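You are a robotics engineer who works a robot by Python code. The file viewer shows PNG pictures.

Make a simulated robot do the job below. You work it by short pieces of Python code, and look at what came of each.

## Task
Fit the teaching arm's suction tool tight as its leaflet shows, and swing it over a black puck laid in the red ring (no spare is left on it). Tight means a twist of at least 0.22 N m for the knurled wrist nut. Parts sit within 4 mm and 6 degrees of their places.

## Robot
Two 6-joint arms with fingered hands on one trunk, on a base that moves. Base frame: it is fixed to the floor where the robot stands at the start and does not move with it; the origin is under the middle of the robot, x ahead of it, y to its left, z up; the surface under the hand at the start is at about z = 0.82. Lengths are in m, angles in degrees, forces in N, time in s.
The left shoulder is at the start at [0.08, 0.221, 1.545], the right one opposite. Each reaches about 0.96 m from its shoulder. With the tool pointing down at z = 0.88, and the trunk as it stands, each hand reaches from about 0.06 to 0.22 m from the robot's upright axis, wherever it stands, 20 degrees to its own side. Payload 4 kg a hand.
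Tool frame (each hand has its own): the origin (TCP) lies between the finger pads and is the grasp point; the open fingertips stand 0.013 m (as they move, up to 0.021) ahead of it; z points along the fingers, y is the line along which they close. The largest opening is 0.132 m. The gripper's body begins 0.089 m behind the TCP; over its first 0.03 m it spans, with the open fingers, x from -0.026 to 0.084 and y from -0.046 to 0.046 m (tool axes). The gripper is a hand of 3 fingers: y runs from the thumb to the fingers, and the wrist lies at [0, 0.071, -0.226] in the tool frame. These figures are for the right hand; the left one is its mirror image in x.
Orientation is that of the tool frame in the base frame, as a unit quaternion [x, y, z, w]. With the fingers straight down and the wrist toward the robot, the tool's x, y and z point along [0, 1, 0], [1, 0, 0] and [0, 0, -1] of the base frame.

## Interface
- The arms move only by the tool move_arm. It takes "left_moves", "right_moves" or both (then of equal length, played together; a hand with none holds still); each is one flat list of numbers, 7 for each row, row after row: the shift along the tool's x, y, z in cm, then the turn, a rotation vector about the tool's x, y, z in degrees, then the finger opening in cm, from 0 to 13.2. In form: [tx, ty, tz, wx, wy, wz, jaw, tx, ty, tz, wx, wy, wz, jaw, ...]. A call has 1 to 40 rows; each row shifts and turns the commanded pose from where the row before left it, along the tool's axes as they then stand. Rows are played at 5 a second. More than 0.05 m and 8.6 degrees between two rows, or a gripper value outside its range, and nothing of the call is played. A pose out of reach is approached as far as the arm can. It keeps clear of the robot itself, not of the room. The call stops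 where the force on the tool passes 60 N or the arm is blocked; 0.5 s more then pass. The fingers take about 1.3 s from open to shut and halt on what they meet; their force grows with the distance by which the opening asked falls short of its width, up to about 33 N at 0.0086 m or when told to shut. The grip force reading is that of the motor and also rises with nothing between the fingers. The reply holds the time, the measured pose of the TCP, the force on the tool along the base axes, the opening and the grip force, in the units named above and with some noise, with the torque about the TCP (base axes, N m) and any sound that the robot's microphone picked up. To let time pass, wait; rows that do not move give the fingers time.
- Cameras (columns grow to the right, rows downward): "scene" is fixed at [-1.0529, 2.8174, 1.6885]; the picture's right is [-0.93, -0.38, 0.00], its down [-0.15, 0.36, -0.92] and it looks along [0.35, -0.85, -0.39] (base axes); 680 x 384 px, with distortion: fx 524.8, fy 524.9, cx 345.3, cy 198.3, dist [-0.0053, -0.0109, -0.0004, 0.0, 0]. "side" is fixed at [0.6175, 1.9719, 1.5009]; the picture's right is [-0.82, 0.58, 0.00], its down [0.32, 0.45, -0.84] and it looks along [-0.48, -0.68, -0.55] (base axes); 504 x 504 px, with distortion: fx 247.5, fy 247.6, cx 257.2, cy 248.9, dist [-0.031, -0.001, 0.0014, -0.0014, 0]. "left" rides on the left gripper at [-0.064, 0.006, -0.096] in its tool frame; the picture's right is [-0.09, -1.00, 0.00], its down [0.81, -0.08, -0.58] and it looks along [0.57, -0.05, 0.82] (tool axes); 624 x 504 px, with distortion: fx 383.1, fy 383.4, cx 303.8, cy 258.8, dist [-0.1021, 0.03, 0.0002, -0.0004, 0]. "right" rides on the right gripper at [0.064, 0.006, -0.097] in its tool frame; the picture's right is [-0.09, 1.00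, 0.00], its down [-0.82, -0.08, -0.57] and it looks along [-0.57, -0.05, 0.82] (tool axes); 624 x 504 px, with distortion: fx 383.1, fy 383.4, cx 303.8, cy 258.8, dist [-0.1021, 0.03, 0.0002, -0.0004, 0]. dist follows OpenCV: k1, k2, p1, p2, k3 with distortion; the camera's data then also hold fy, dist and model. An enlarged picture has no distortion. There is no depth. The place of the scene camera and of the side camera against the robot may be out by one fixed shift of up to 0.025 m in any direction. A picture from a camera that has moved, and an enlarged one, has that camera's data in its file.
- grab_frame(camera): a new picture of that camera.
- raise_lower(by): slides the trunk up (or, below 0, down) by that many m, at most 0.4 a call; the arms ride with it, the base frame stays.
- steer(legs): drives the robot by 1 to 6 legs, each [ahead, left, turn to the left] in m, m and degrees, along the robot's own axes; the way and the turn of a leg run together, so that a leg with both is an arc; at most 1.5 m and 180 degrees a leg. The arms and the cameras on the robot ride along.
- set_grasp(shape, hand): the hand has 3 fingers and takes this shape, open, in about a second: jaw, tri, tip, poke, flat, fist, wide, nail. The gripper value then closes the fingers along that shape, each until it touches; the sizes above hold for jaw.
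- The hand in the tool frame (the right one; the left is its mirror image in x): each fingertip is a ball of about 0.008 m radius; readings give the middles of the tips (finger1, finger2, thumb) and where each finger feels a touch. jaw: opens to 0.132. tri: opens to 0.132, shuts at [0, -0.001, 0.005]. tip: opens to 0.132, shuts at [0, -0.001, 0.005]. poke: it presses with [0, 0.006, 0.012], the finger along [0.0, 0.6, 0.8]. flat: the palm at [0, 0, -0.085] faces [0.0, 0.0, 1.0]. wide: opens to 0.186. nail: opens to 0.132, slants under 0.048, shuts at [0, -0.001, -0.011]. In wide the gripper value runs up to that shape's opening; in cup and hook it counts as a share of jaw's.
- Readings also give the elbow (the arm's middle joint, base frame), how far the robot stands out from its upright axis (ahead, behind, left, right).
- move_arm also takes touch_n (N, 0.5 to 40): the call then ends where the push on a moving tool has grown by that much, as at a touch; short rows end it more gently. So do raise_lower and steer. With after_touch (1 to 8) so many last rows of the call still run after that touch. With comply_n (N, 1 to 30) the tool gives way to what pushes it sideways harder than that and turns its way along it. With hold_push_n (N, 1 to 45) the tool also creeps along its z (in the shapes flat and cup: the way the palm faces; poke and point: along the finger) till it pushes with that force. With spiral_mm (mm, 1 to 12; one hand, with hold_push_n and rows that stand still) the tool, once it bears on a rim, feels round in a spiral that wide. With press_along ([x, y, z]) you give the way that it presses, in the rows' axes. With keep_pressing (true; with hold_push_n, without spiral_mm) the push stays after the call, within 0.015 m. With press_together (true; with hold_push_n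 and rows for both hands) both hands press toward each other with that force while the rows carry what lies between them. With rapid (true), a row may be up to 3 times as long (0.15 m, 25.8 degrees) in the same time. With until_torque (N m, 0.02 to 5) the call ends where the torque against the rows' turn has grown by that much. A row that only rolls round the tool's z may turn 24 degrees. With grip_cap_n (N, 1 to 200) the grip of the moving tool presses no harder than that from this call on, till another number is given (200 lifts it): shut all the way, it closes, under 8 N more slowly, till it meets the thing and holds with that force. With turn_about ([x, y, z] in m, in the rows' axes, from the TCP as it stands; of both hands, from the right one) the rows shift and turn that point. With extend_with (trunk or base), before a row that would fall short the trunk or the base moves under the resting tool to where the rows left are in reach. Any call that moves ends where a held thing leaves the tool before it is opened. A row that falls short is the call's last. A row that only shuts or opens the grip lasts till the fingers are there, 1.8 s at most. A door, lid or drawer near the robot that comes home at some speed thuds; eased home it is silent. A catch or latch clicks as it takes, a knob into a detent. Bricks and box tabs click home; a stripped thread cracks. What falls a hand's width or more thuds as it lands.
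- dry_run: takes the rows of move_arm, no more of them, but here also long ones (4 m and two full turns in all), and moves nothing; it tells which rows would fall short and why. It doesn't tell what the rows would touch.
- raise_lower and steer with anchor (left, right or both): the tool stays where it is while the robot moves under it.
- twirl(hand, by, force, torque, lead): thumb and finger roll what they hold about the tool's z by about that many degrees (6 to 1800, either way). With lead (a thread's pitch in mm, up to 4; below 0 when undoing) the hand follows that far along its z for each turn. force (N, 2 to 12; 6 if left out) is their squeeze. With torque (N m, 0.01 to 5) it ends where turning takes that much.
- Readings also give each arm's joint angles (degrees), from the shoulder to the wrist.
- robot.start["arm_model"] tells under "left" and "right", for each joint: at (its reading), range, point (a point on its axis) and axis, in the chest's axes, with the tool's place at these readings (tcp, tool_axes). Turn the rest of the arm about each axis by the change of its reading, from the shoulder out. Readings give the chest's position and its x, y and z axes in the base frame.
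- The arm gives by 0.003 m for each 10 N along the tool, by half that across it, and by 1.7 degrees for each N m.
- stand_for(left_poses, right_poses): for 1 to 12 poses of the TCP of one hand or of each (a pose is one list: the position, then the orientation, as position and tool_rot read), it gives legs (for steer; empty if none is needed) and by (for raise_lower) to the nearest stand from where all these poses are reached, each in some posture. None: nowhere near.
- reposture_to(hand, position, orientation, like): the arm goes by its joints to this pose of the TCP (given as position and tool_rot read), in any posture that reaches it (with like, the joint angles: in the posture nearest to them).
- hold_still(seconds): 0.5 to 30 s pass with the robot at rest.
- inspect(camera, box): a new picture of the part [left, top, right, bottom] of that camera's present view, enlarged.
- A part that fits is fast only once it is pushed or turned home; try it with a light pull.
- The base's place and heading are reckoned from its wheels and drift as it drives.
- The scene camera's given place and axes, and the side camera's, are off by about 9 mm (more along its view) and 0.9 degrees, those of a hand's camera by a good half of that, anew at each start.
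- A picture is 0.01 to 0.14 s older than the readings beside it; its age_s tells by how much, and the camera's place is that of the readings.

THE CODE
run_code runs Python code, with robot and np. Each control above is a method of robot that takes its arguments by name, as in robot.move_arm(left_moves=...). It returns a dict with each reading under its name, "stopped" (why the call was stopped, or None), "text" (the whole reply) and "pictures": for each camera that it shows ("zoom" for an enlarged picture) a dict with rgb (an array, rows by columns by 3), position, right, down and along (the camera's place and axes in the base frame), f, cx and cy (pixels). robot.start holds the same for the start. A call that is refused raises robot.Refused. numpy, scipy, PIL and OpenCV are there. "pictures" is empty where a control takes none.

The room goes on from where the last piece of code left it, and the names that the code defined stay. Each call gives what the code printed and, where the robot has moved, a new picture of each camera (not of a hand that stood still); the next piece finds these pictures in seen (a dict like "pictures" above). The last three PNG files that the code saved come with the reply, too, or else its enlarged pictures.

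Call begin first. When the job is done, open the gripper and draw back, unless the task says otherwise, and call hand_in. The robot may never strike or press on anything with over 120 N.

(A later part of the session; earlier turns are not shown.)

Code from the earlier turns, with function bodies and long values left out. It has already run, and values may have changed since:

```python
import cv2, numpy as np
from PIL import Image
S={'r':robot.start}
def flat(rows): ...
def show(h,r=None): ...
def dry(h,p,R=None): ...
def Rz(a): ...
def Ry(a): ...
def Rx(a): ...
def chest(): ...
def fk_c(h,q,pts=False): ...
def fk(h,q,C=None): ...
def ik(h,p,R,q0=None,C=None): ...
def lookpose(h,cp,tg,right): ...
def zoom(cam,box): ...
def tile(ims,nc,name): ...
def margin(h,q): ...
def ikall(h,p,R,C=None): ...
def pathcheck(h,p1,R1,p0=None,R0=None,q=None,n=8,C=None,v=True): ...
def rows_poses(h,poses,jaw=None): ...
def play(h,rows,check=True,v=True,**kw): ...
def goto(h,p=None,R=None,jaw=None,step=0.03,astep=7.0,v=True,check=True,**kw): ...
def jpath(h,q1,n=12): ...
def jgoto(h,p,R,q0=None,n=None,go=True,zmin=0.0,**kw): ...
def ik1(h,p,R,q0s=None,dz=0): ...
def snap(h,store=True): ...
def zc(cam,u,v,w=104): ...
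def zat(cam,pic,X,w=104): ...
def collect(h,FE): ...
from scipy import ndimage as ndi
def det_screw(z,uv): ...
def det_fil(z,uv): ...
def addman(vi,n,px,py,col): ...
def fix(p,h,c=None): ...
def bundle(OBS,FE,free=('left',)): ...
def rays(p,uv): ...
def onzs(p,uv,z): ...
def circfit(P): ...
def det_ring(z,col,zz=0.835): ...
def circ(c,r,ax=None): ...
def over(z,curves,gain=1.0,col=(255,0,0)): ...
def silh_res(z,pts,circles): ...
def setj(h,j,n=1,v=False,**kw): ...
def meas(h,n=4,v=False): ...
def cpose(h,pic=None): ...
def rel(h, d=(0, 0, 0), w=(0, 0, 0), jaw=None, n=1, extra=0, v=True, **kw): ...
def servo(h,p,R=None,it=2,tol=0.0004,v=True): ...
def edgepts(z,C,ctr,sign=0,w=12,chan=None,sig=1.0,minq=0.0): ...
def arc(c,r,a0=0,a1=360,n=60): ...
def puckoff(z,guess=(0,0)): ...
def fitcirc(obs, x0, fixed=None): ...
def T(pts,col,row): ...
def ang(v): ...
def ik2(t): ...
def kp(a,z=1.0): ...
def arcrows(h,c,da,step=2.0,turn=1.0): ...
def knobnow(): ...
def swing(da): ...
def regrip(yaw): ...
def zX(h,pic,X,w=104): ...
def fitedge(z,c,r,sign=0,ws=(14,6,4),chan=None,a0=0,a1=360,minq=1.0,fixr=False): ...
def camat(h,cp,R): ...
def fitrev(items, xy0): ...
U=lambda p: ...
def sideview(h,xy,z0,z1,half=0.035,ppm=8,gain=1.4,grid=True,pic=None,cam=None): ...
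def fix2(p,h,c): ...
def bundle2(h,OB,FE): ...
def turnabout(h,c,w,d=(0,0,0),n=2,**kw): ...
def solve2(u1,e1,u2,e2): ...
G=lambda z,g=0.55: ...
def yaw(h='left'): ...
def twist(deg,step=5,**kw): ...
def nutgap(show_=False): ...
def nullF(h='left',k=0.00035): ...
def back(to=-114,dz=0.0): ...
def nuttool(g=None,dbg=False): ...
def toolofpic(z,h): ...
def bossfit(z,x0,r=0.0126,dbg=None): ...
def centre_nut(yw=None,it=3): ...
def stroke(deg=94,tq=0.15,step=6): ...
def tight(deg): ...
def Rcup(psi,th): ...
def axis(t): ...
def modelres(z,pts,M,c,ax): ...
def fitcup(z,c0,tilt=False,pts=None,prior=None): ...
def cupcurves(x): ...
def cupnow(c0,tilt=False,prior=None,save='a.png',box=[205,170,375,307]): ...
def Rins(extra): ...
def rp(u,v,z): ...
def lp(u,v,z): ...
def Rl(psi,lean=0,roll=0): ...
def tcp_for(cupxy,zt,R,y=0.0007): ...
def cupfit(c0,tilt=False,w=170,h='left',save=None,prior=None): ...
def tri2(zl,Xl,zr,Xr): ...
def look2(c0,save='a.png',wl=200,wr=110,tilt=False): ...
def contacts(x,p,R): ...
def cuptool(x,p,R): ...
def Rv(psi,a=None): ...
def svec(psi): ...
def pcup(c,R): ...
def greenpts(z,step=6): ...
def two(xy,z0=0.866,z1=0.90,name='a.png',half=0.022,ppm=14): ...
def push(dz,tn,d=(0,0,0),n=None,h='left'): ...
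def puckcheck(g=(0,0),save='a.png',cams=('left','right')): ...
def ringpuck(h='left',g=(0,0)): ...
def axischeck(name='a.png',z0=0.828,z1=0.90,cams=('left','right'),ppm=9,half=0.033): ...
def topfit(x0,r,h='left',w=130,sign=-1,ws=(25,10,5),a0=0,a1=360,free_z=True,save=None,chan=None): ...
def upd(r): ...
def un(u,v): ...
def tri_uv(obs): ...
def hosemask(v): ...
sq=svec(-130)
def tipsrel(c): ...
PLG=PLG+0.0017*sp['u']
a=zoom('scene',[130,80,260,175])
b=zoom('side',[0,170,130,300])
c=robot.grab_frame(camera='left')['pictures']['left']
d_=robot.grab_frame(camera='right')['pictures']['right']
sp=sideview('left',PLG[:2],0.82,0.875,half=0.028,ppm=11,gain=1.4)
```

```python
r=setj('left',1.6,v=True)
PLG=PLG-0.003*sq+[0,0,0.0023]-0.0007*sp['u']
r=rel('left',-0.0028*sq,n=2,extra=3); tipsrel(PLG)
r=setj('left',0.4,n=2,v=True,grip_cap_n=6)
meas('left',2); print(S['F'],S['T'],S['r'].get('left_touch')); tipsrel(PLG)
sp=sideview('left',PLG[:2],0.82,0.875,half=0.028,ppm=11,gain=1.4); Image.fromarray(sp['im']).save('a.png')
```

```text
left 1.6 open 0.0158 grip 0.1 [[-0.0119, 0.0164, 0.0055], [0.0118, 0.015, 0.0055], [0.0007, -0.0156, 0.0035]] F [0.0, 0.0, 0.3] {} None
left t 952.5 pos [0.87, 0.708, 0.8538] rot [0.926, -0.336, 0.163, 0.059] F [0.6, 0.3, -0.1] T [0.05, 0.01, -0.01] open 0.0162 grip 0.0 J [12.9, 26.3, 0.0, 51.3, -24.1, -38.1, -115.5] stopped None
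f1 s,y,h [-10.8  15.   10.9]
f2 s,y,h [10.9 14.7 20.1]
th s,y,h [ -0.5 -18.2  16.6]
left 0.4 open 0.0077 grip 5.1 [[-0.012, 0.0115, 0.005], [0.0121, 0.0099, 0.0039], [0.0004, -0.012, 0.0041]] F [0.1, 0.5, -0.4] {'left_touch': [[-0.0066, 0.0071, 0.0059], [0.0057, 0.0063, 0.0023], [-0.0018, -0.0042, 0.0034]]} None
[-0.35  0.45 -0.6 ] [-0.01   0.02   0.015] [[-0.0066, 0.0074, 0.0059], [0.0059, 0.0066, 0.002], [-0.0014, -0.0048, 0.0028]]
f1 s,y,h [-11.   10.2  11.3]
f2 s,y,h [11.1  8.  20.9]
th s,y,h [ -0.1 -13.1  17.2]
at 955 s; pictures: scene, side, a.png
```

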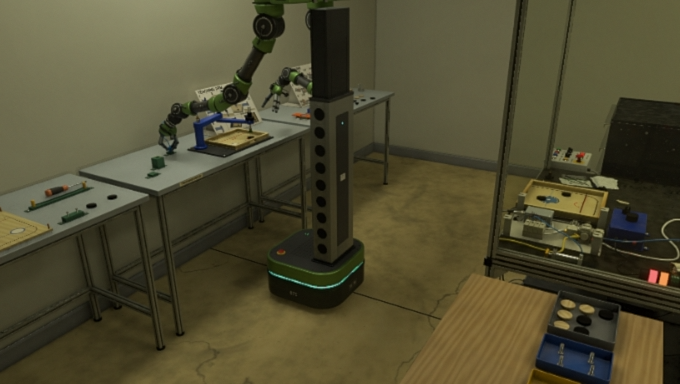

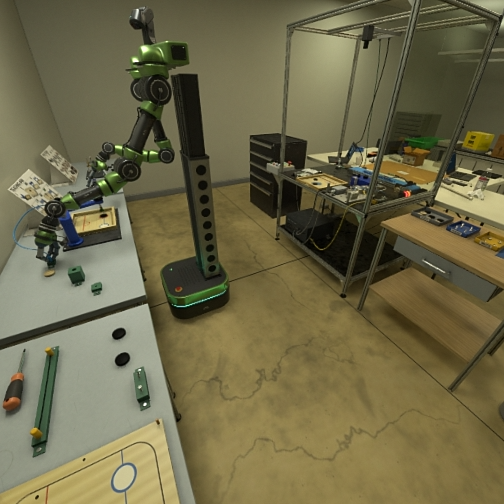

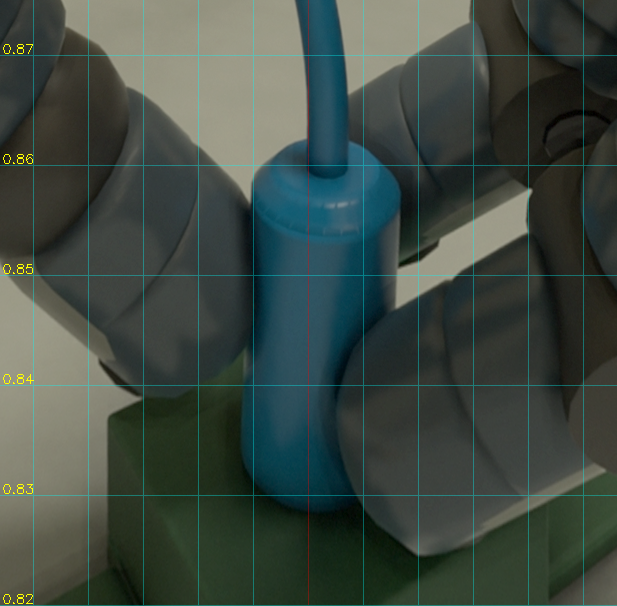

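```python
r=setj('left',0.0,n=2,v=True,grip_cap_n=12)
r=rel('left',(0,0,0.006),n=4,extra=1,touch_n=5); print(r.get('left_touch')); assert not r['stopped']
sp=sideview('left',PLG[:2],0.825,0.88,half=0.028,ppm=11,gain=1.4)
r=rel('left',(0,0,0.012),n=4,extra=2,touch_n=5); print(r.get('left_touch'))
sp2=sideview('left',PLG[:2],0.83,0.885,half=0.028,ppm=11,gain=1.4); tile([sp['im'],sp2['im']],2,'a.png')
```

```text
left 0.0 open 0.0064 grip 8.9 [[-0.012, 0.0115, 0.005], [0.0119, 0.0084, 0.0047], [0.0, -0.0101, 0.003]] F [-0.5, 1.3, 0.4] {'left_touch': [[-0.0071, 0.0086, 0.0059], [0.0059, 0.0059, 0.0022], [-0.0002, -0.004, 0.0024]]} None
left t 957.0 pos [0.8688, 0.7071, 0.8598] rot [0.926, -0.336, 0.162, 0.058] F [-1.0, -0.2, -1.0] T [-0.01, 0.04, -0.01] open 0.0058 grip 8.5 J [13.0, 26.0, 0.0, 52.8, -23.4, -39.2, -116.4] stopped None
[[-0.0065, 0.0073, 0.0076], [0.0066, 0.0049, 0.0018], [-0.0013, -0.0037, 0.0035]]
left t 958.3 pos [0.8701, 0.7072, 0.8701] rot [0.926, -0.336, 0.163, 0.059] F [-0.6, -0.8, -0.2] T [0.01, -0.02, 0.0] open 0.0057 grip 8.3 J [13.0, 25.3, 0.0, 56.0, -22.3, -41.4, -117.8] stopped None
[[-0.0077, 0.0082, 0.0069], [0.0057, 0.0049, 0.0019], [-0.0005, -0.0041, 0.004]]
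at 958 s; pictures: scene, left, side, a.png
```

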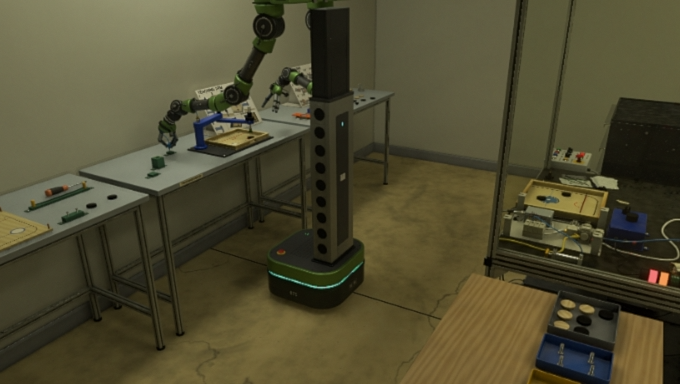

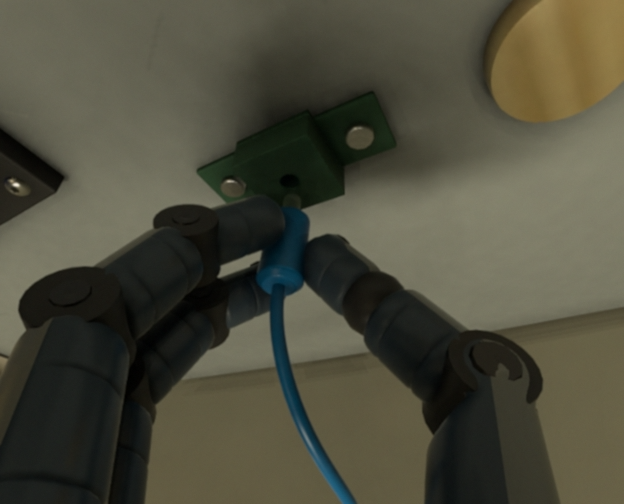

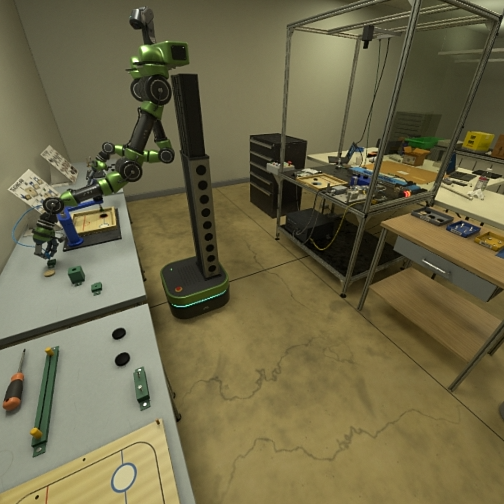

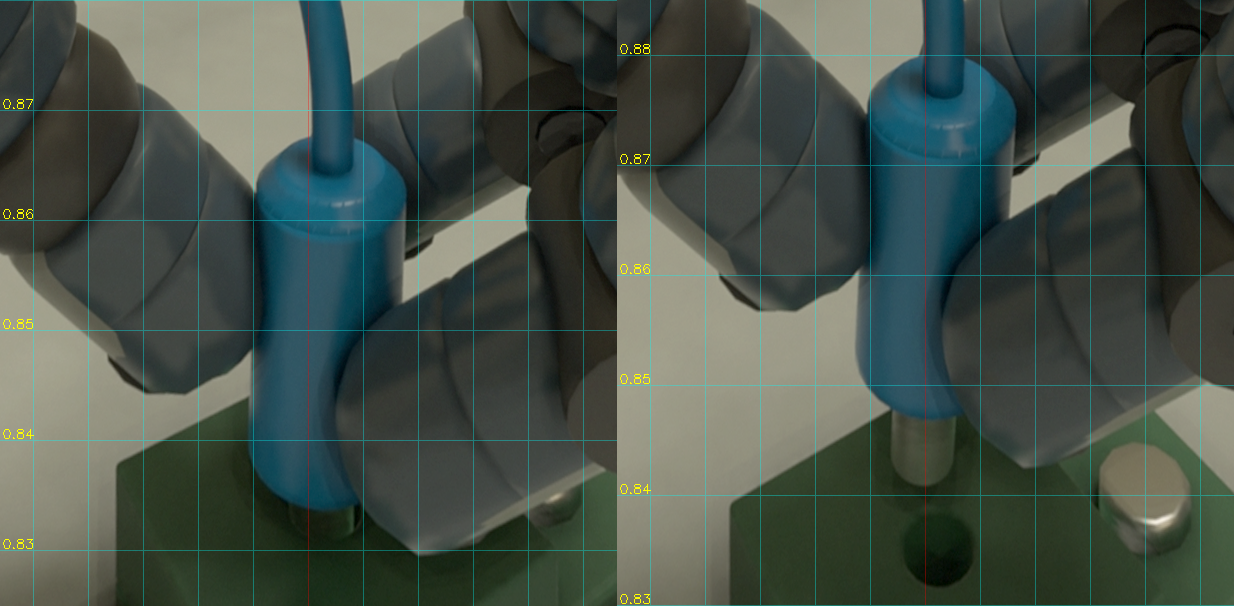

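```python
BOX=[215,180,365,301]
def plugpose():
    z=zoom('left',BOX); im=cv2.GaussianBlur(z['rgb'],(0,0),1.2).astype(float)
    m=(im[...,2]>im[...,0]*1.9+6)&(im[...,1]>im[...,0]*1.5); m=ndi.binary_opening(m,iterations=2)
    ys,xs=np.nonzero(m[:440]); c=np.array([xs.mean(),ys.mean()]); C=np.cov(np.c_[xs,ys].T); w,v=np.linalg.eigh(C); a=v[:,1]*np.sign(v[1,1])
    print('plug px',c.round(1),'ang',round(np.degrees(np.arctan2(a[0],a[1])),1),'top',ys.min(),'n',len(xs),'grip',S['r']['left_grip_force'],S['r']['left_opening'],'F',S['r']['left_ft_force'])
    return z
ims=[plugpose()['rgb']]
upd(robot.hold_still(seconds=3)); plugpose()
r=goto('left',np.array([0.845,0.735,0.93]),Rl(-130,20),step=0.012,touch_n=4,v=False); print(r['stopped']); ims.append(plugpose()['rgb'])
r=goto('left',np.array([0.77,0.785,1.0]),Rl(-125,20),step=0.015,touch_n=4,v=False); print(r['stopped']); ims.append(plugpose()['rgb'])
tile(ims,3,'a.png')
a=zoom('scene',[120,50,280,170]); b=zoom('side',[0,150,150,300]); tile([over(a,[],1.5),over(b,[],1.5)],2,'b.png')
```

```text
plug px [297.3 305.6] ang -17.5 top 112 n 43371 grip 8.3 0.0057 F [-0.6, -0.8, -0.2]
plug px [298.  306.1] ang -18.0 top 112 n 42931 grip 8.6 0.0057 F [-0.7, 0.4, -1.5]
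None
plug px [295.2 310.6] ang -18.8 top 116 n 42082 grip 8.4 0.0057 F [-0.4, -1.0, -0.1]
None
plug px [294.1 313.4] ang -20.2 top 118 n 41561 grip 8.3 0.0056 F [-0.6, -0.6, 0.8]
at 970 s; pictures: scene, left, side, a.png, b.png
```

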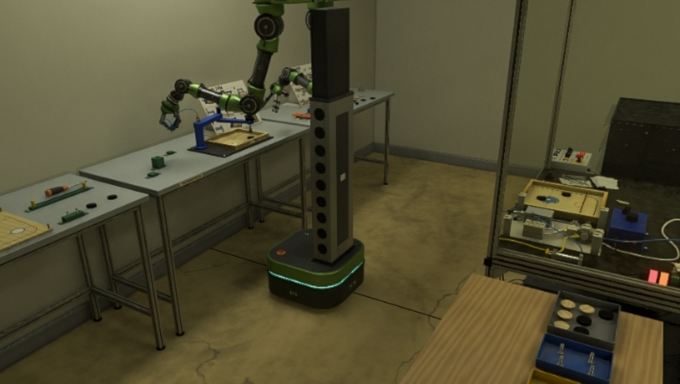

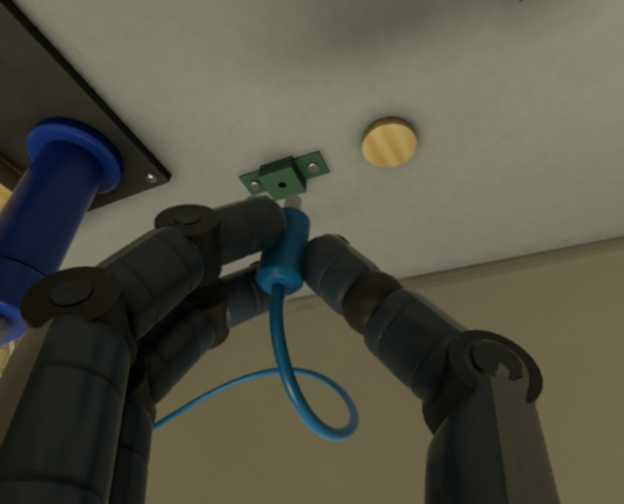

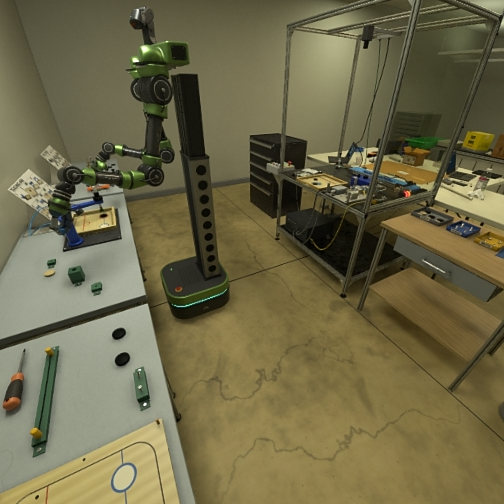

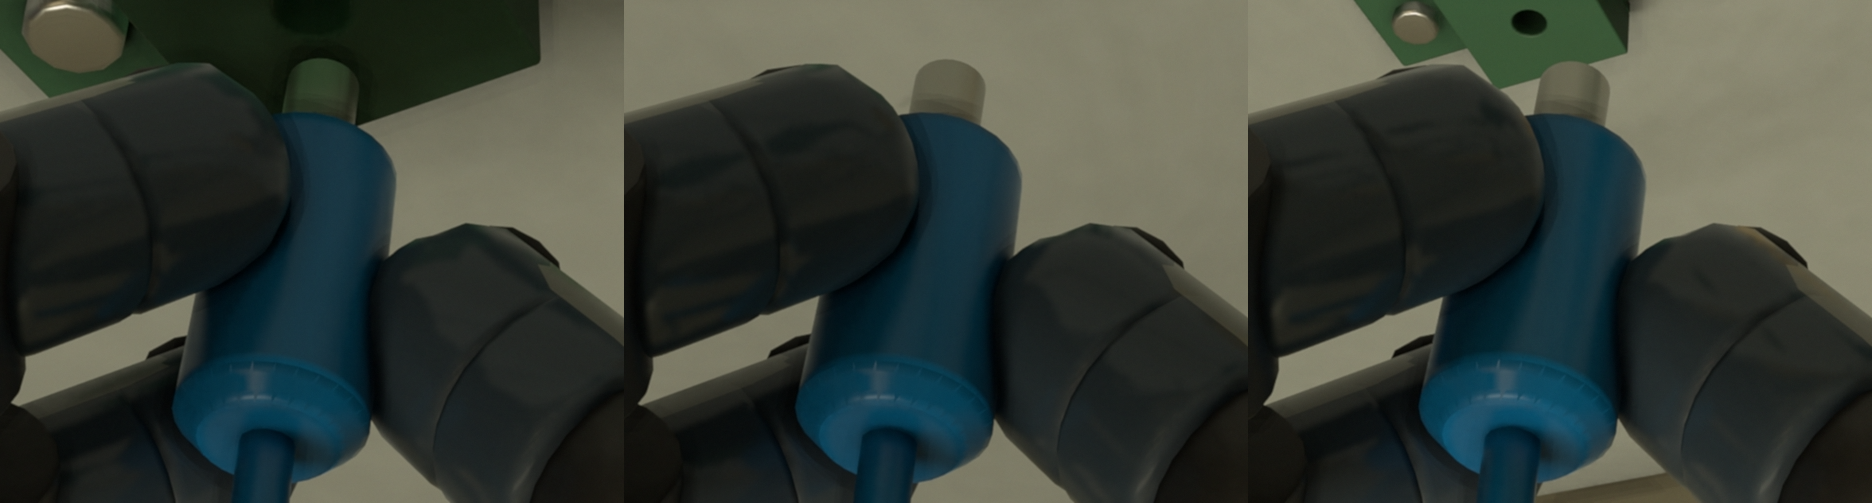

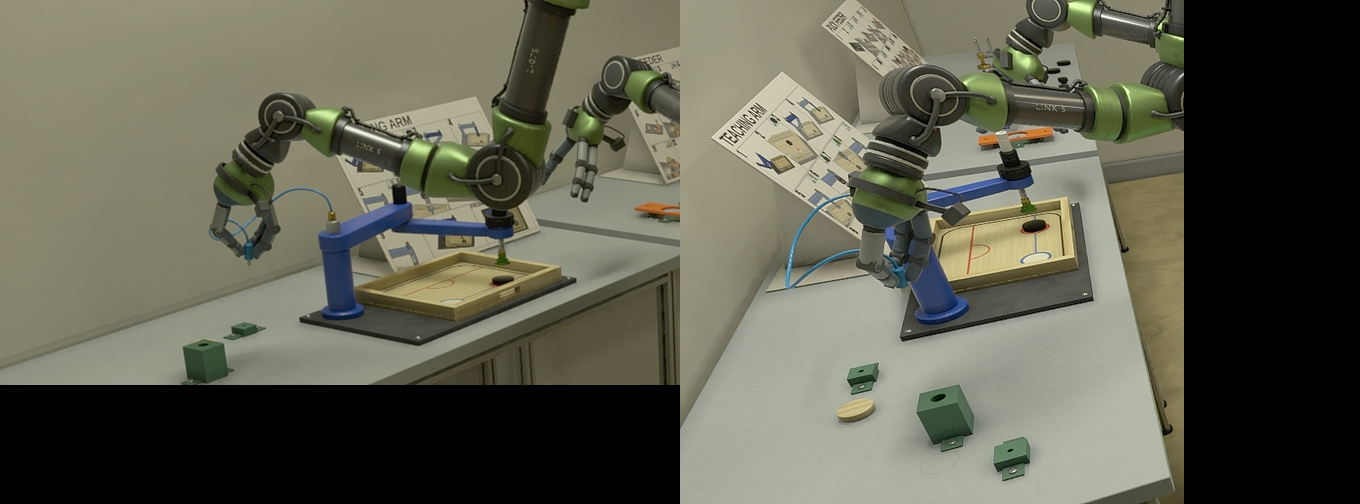

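```python
r=upd(robot.raise_lower(by=0.07,anchor='both')); print(r['stopped'],r['left_position'],r['right_position'],r['right_joint angles'])
WP=[((0.67,0.80,1.08),-122),((0.57,0.70,1.11),-122),((0.55,0.55,1.11),-125)]
q=None
for p_,psi in WP+[((0.57,0.40,1.10),-135),((0.6,0.32,1.08),-135)]:
    q,e=ik('left',np.array(p_),Rl(psi,20),q); print(p_,psi,q,e)
ims=[]
for p_,psi in WP[:2]:
    r=goto('left',np.array(p_),Rl(psi,20),step=0.012,touch_n=4,v=False); print(r['stopped']); plugpose()
    ims+= [over(zoom('scene',[130,50,290,170]),[],1.5),over(zoom('side',[0,140,150,290]),[],1.5)]
    if r['stopped']: break
tile(ims,2,'b.png')
```

```text
None [0.7692, 0.7847, 0.9986] [0.5612, 0.1658, 0.9845] [14.7, -17.5, 0.0, 111.8, 20.2, -49.8, -165.7]
(0.67, 0.8, 1.08) -122 [  29.3   -1.4    0.   115.2   -9.4  -70.9 -138.1] 0.0
(0.57, 0.7, 1.11) -122 [  16.1  -19.4    0.   136.9  -18.1  -77.3 -127.1] 0.0
(0.55, 0.55, 1.11) -125 [ -20.5  -19.3    0.   136.8  -36.7  -91.3 -100.6] 0.0
(0.57, 0.4, 1.1) -135 [-39.9  -4.7   0.  122.3 -40.6 -96.6 -94.1] 0.0
(0.6, 0.32, 1.08) -135 [-44.7   6.1   0.  106.6 -41.9 -95.7 -87.6] 0.0
None
plug px [298.  317.4] ang -21.6 top 124 n 39193 grip 11.2 0.0064 F [-0.1, 0.7, 0.0]
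None
plug px [300.6 250. ] ang -6.5 top 0 n 51301 grip 8.2 0.0064 F [-0.4, 0.3, 0.1]
at 983 s; pictures: scene, left, side, b.png
```

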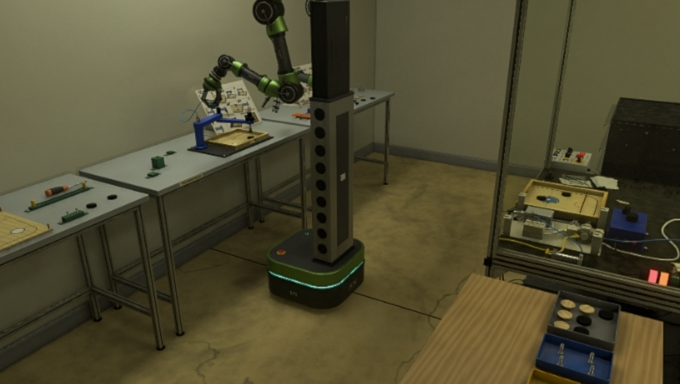

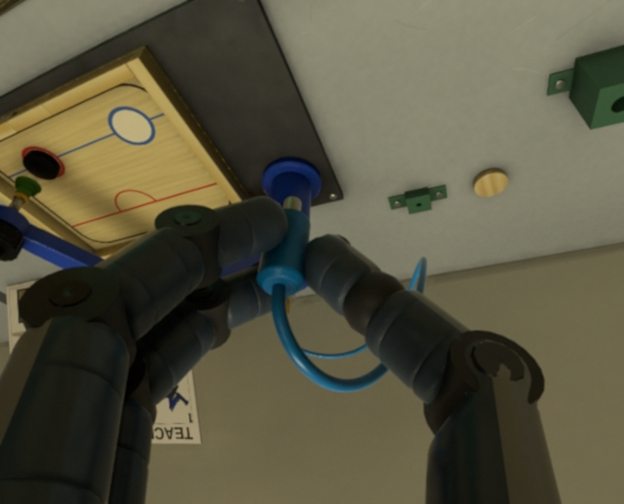

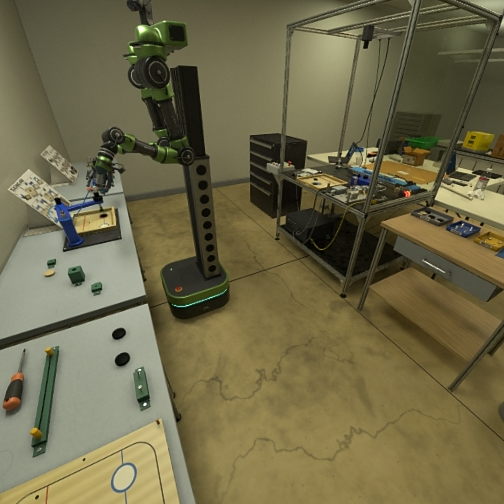

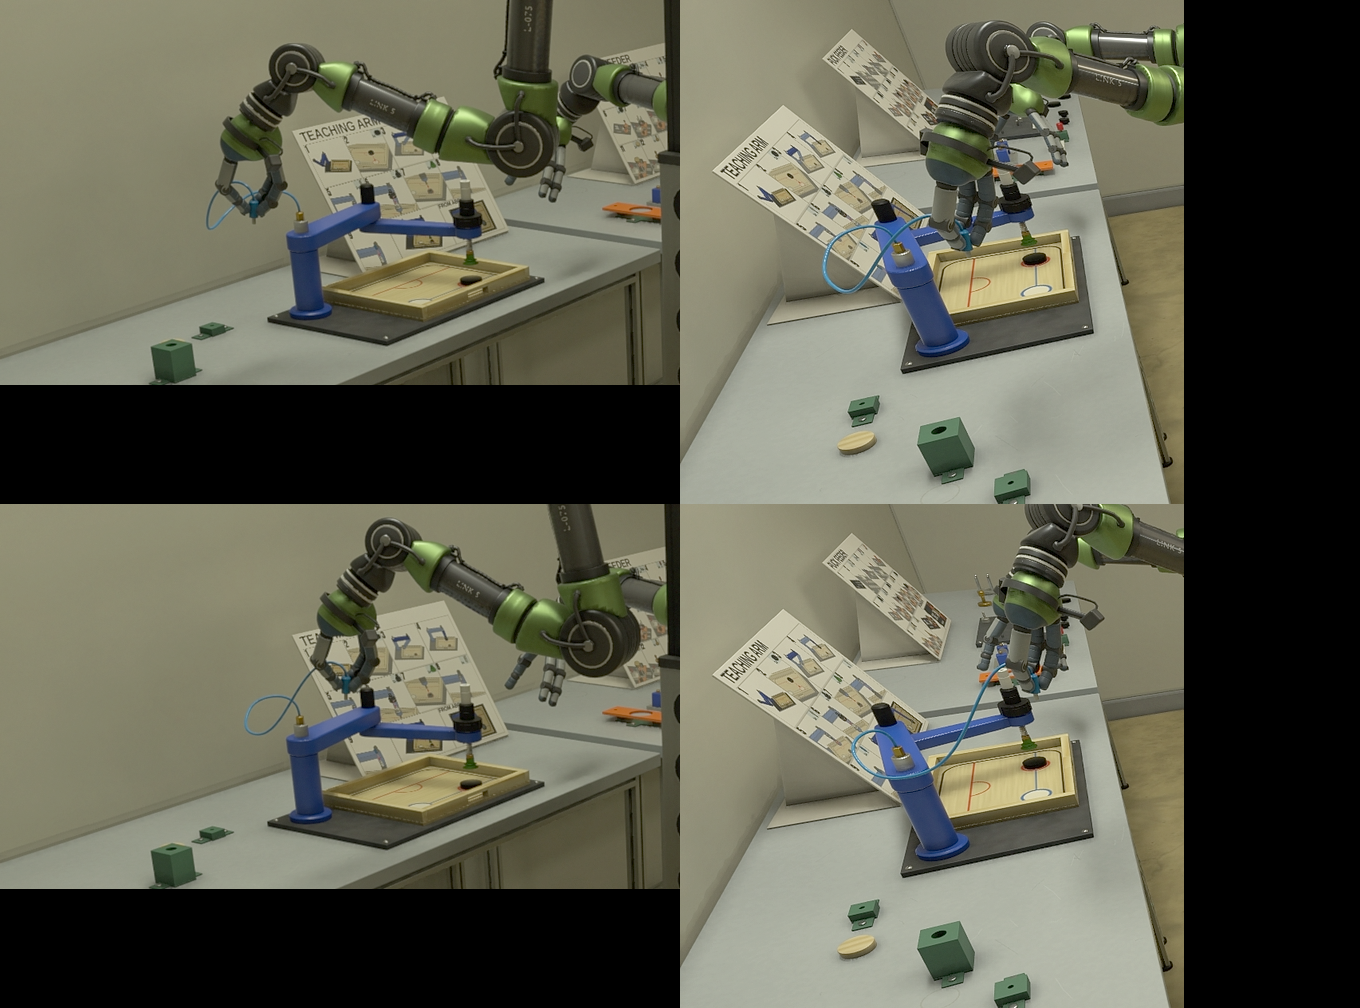

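```python
ims=[]
for p_,psi in [((0.55,0.55,1.115),-122),((0.565,0.41,1.105),-125)]:
    r=goto('left',np.array(p_),Rl(psi,20),step=0.012,touch_n=3,v=False); print(r['stopped']); z=plugpose()
    ims+= [over(zoom('scene',[150,50,310,170]),[],1.5),over(zoom('side',[10,140,160,290]),[],1.5),z['rgb']]
    if r['stopped']: break
tile(ims,3,'b.png')
```

```text
None
plug px [270.2 353.9] ang -54.7 top 125 n 29588 grip 8.1 0.0064 F [0.7, -0.9, -0.5]
None
plug px [388.5 207.9] ang -38.7 top 0 n 77253 grip 9.6 0.0064 F [-0.2, -0.3, 0.0]
at 996 s; pictures: scene, left, side
```

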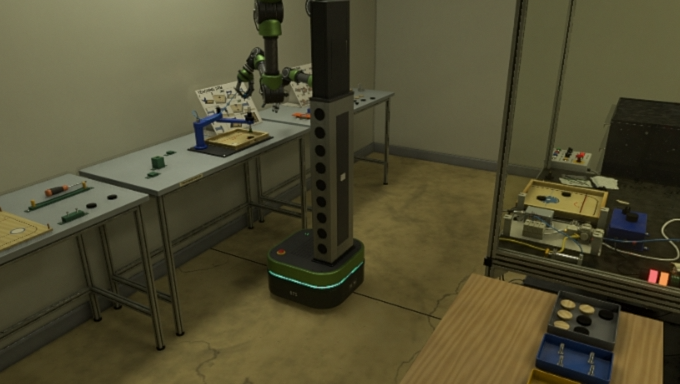

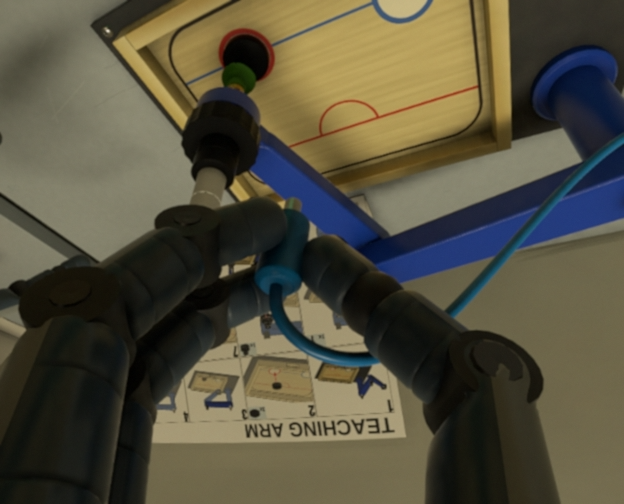

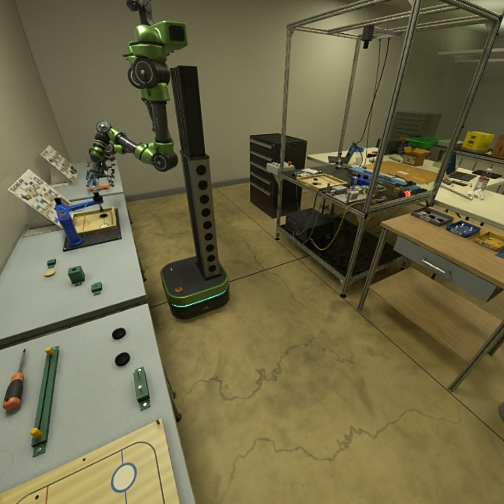

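```python
tile([ims[3],ims[4],ims[5],over(robot.grab_frame(camera='right')['pictures']['right'],[],1.4)[::-1,::-1]],2,'b.png')
print(S['r']['left_touch'],S['r']['left_fingertips'])
```

```text
[[-0.0072, 0.0063, 0.0064], [0.0055, 0.0057, 0.0031], [-0.0011, -0.004, 0.0031]] [[-0.0131, 0.0097, 0.005], [0.0121, 0.0082, 0.0042], [0.0003, -0.0104, 0.0037]]
at 996 s; pictures: b.png
```

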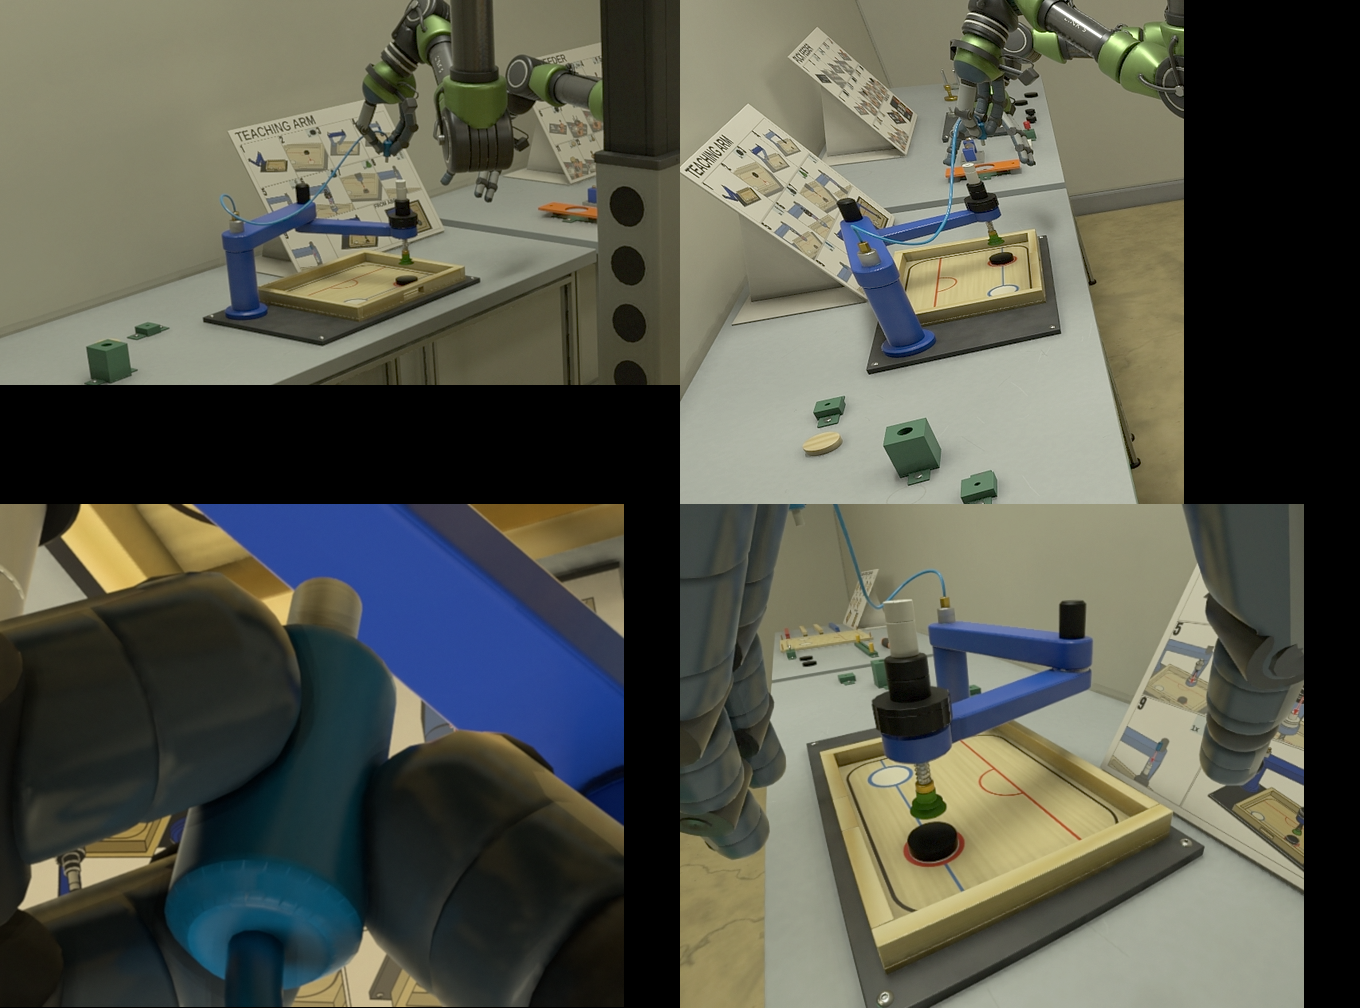

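```python
r=rel('right',(0,0,0.03),n=2,v=False)
FT=np.array([0.5995,0.3198,1.025])
Rk=Rl(-140,20); pk=tcp_for(FT,1.072,Rk,0.0022)
r=goto('left',pk+[0,0,0.012],Rk,step=0.01,touch_n=3,v=False); assert not r['stopped']
r=goto('left',pk,Rk,step=0.006,touch_n=3); assert not r['stopped']
sl,sr=two(FT,1.012,1.082,half=0.03,ppm=10); print(sl['u'],sr['u'])
```

```text
left t 1003.3 pos [0.5984, 0.3237, 1.0721] rot [0.892, -0.418, 0.156, 0.073] F [0.6, 0.3, 0.4] T [-0.01, 0.0, -0.01] open 0.0073 grip 8.3 J [-43.7, 3.9, 0.0, 108.2, -40.0, -91.5, -91.5] stopped None
[-0.7622 -0.6473  0.    ] [ 0.93   -0.3677  0.    ]
at 1003 s; pictures: scene, right, left, side, a.png
```

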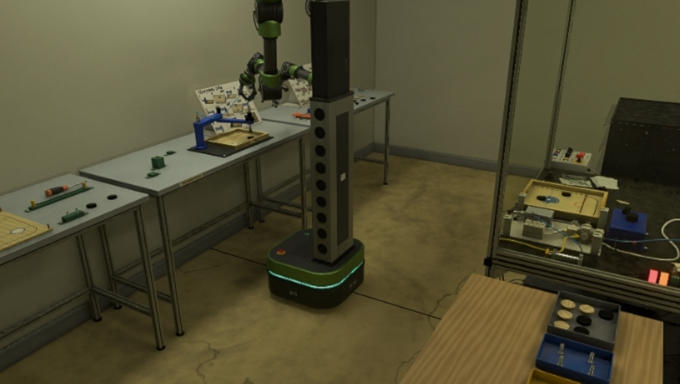

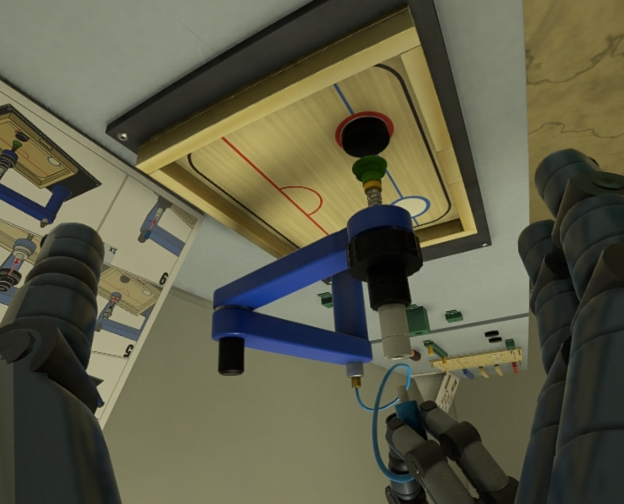

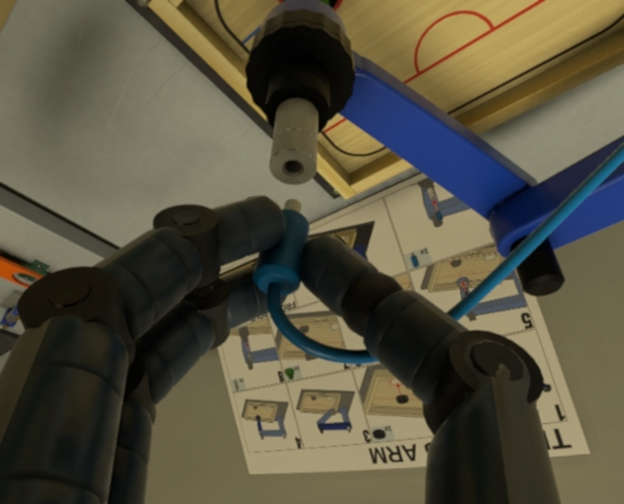

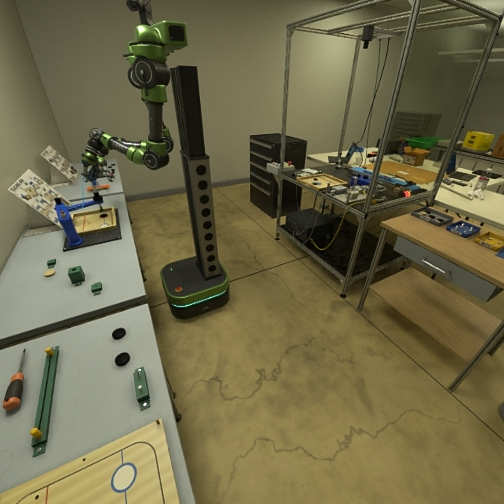

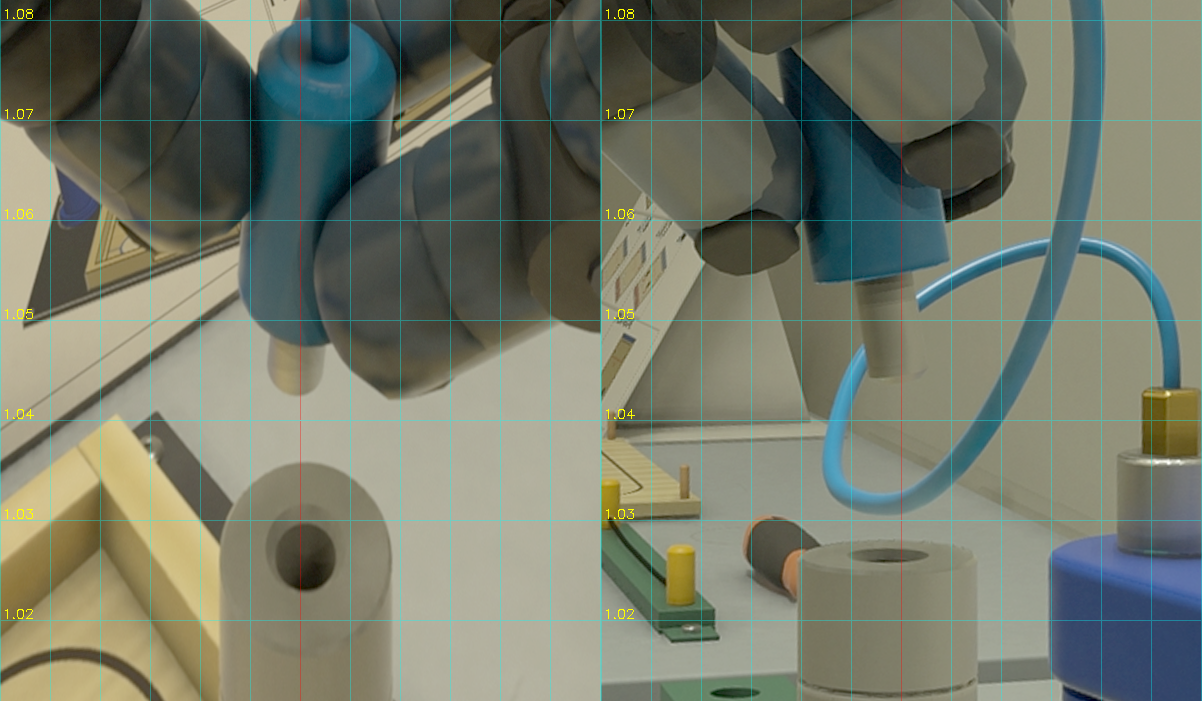

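```python
def upright(tl,tr,ul,ur):
    t=np.linalg.solve(np.array([ul[:2],ur[:2]]),np.tan(np.radians([tl,tr]))); a=np.r_[t,1];a/=np.linalg.norm(a); w=np.cross(a,[0,0,1.]); return np.degrees(w/np.linalg.norm(w)*np.arcsin(np.linalg.norm(w)))
w=upright(5.3,-8.8,sl['u'],sr['u']); d=solve2(sl['u'],-1.05,sr['u'],0.8); print(w,d)
tip=np.r_[FT[:2],1.043]-d
r=turnabout('left',tip,w,d+[0,0,-0.008],n=5,touch_n=3)
sl,sr=two(FT,1.015,1.075,half=0.025,ppm=12)
```

```text
[ 2.0442  8.6531 -0.    ] [-0.001  -0.0004  0.    ]
left t 1004.8 pos [0.6032, 0.3218, 1.0628] rot [0.902, -0.414, 0.084, 0.091] F [0.3, 0.5, -0.6] T [0.01, 0.01, 0.0] open 0.0073 grip 8.3 J [-40.6, 8.5, 0.0, 103.4, -34.2, -96.2, -96.2] stopped None
at 1005 s; pictures: scene, left, side, a.png
```

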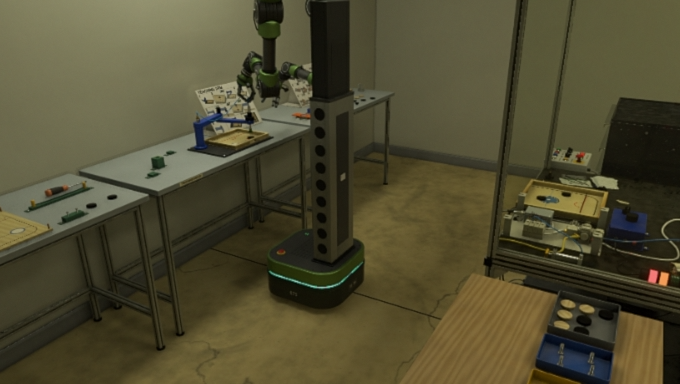

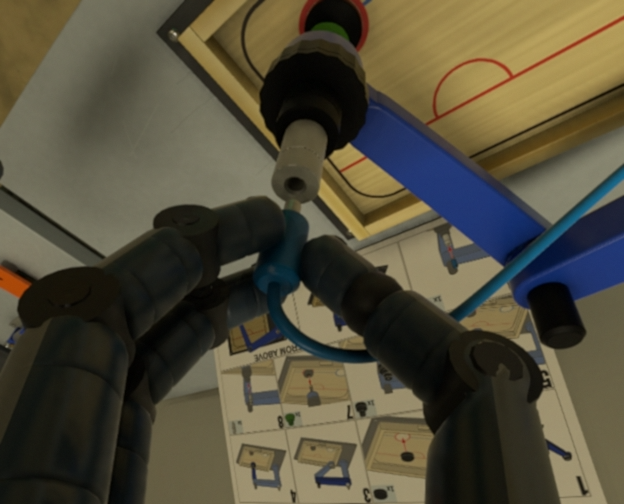

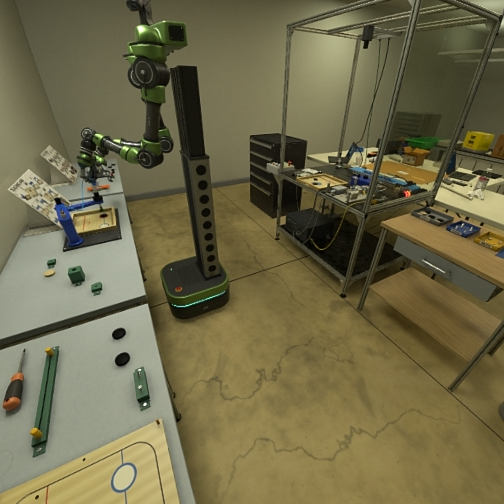

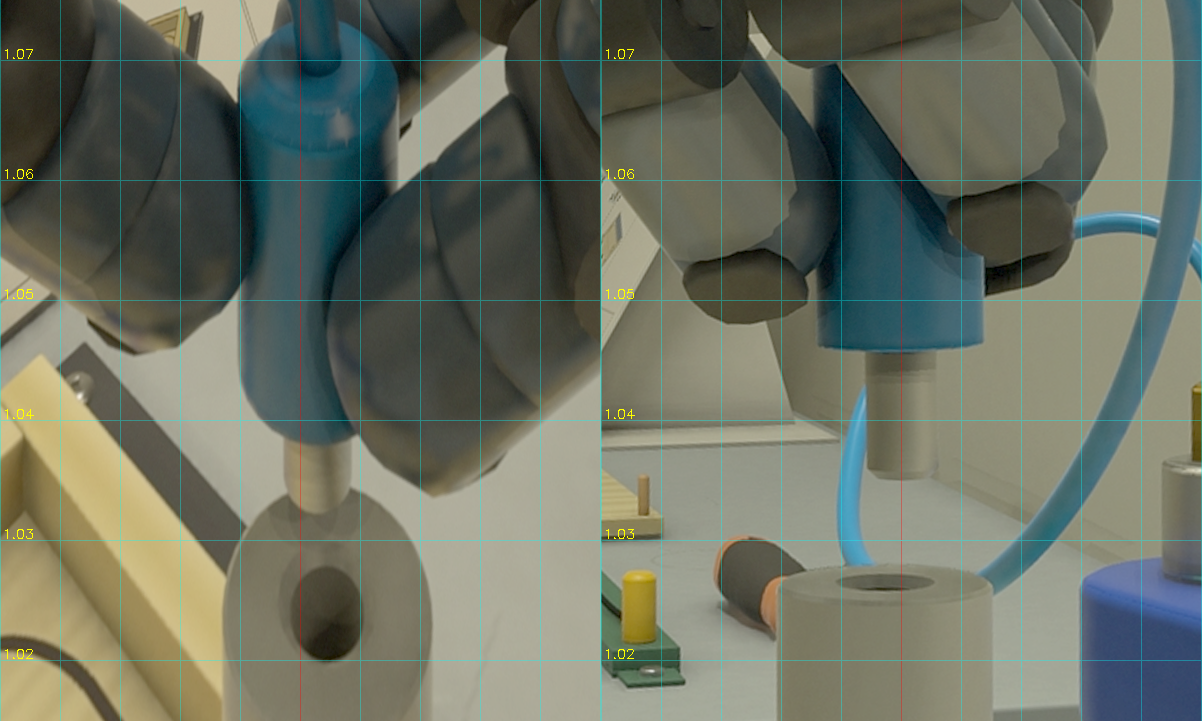

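```python
d=solve2(sl['u'],-0.75,sr['u'],1.4); print(d)
r=rel('left',d*0.85+[0,0,-0.0063],n=4,extra=2,touch_n=3)
sl,sr=two(FT,1.015,1.055,half=0.018,ppm=16)
```

```text
[-0.0013  0.0005  0.    ]
left t 1006.2 pos [0.6023, 0.324, 1.0573] rot [0.902, -0.414, 0.084, 0.091] F [0.4, -0.7, 0.3] T [-0.01, 0.01, 0.03] open 0.0073 grip 8.3 J [-40.6, 8.1, 0.0, 102.8, -34.2, -95.5, -95.7] stopped None
at 1006 s; pictures: scene, left, side, a.png
```

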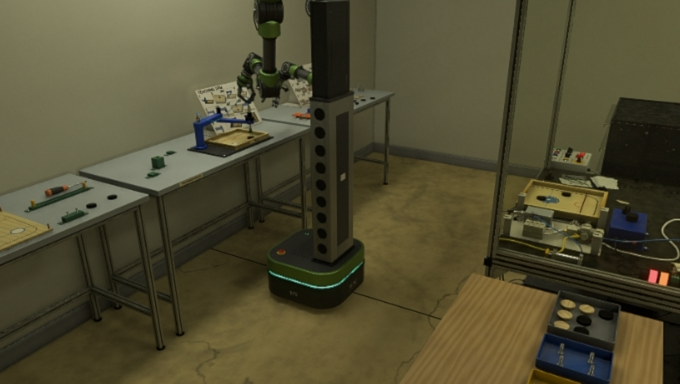

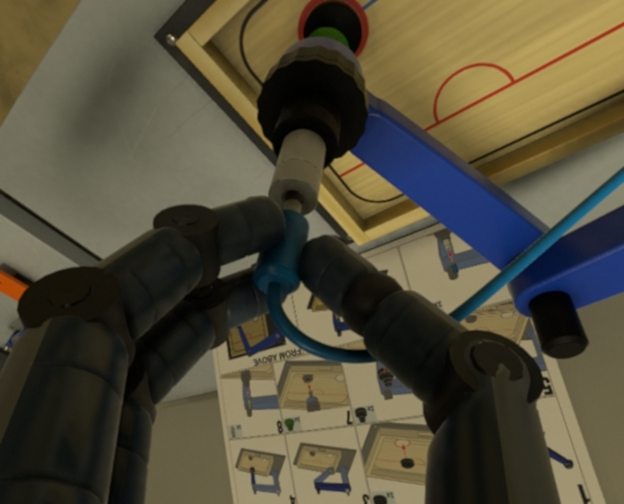

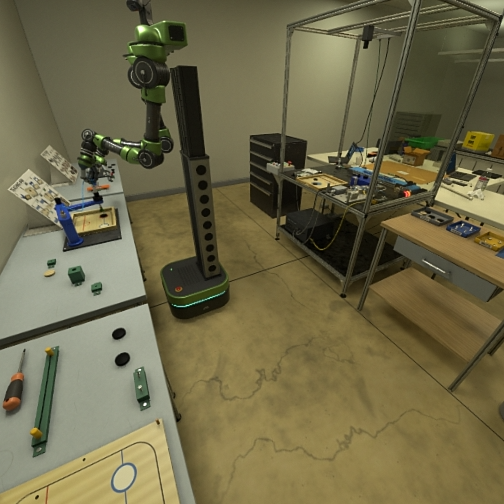

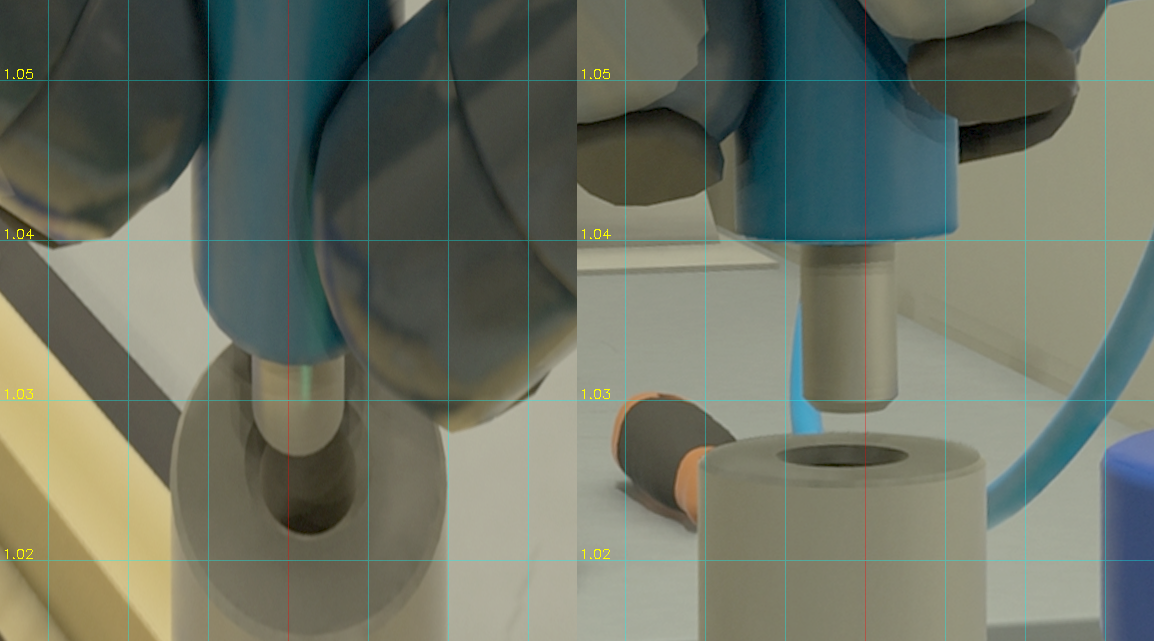

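```python
meas('left',3); F0=S['F'].copy(); T0=S['T'].copy(); p00,_=cpose('left'); print(F0,p00)
d=solve2(sl['u'],-0.6,sr['u'],0.5); print(d)
r=push(-0.007,4,d=d)
sl,sr=two(FT,1.015,1.055,half=0.018,ppm=16)
```

```text
[ 0.4667 -0.3667 -0.4667] [0.602  0.3219 1.057 ]
[-0.0006 -0.0002  0.    ]
free [] dp mm [-2.2  0.1 -5.1] dF [-1.   1.   2.4] dT [ 0.022  0.027 -0.013] grip 8.5 0.0064
at 1011 s; pictures: scene, left, side, a.png
```

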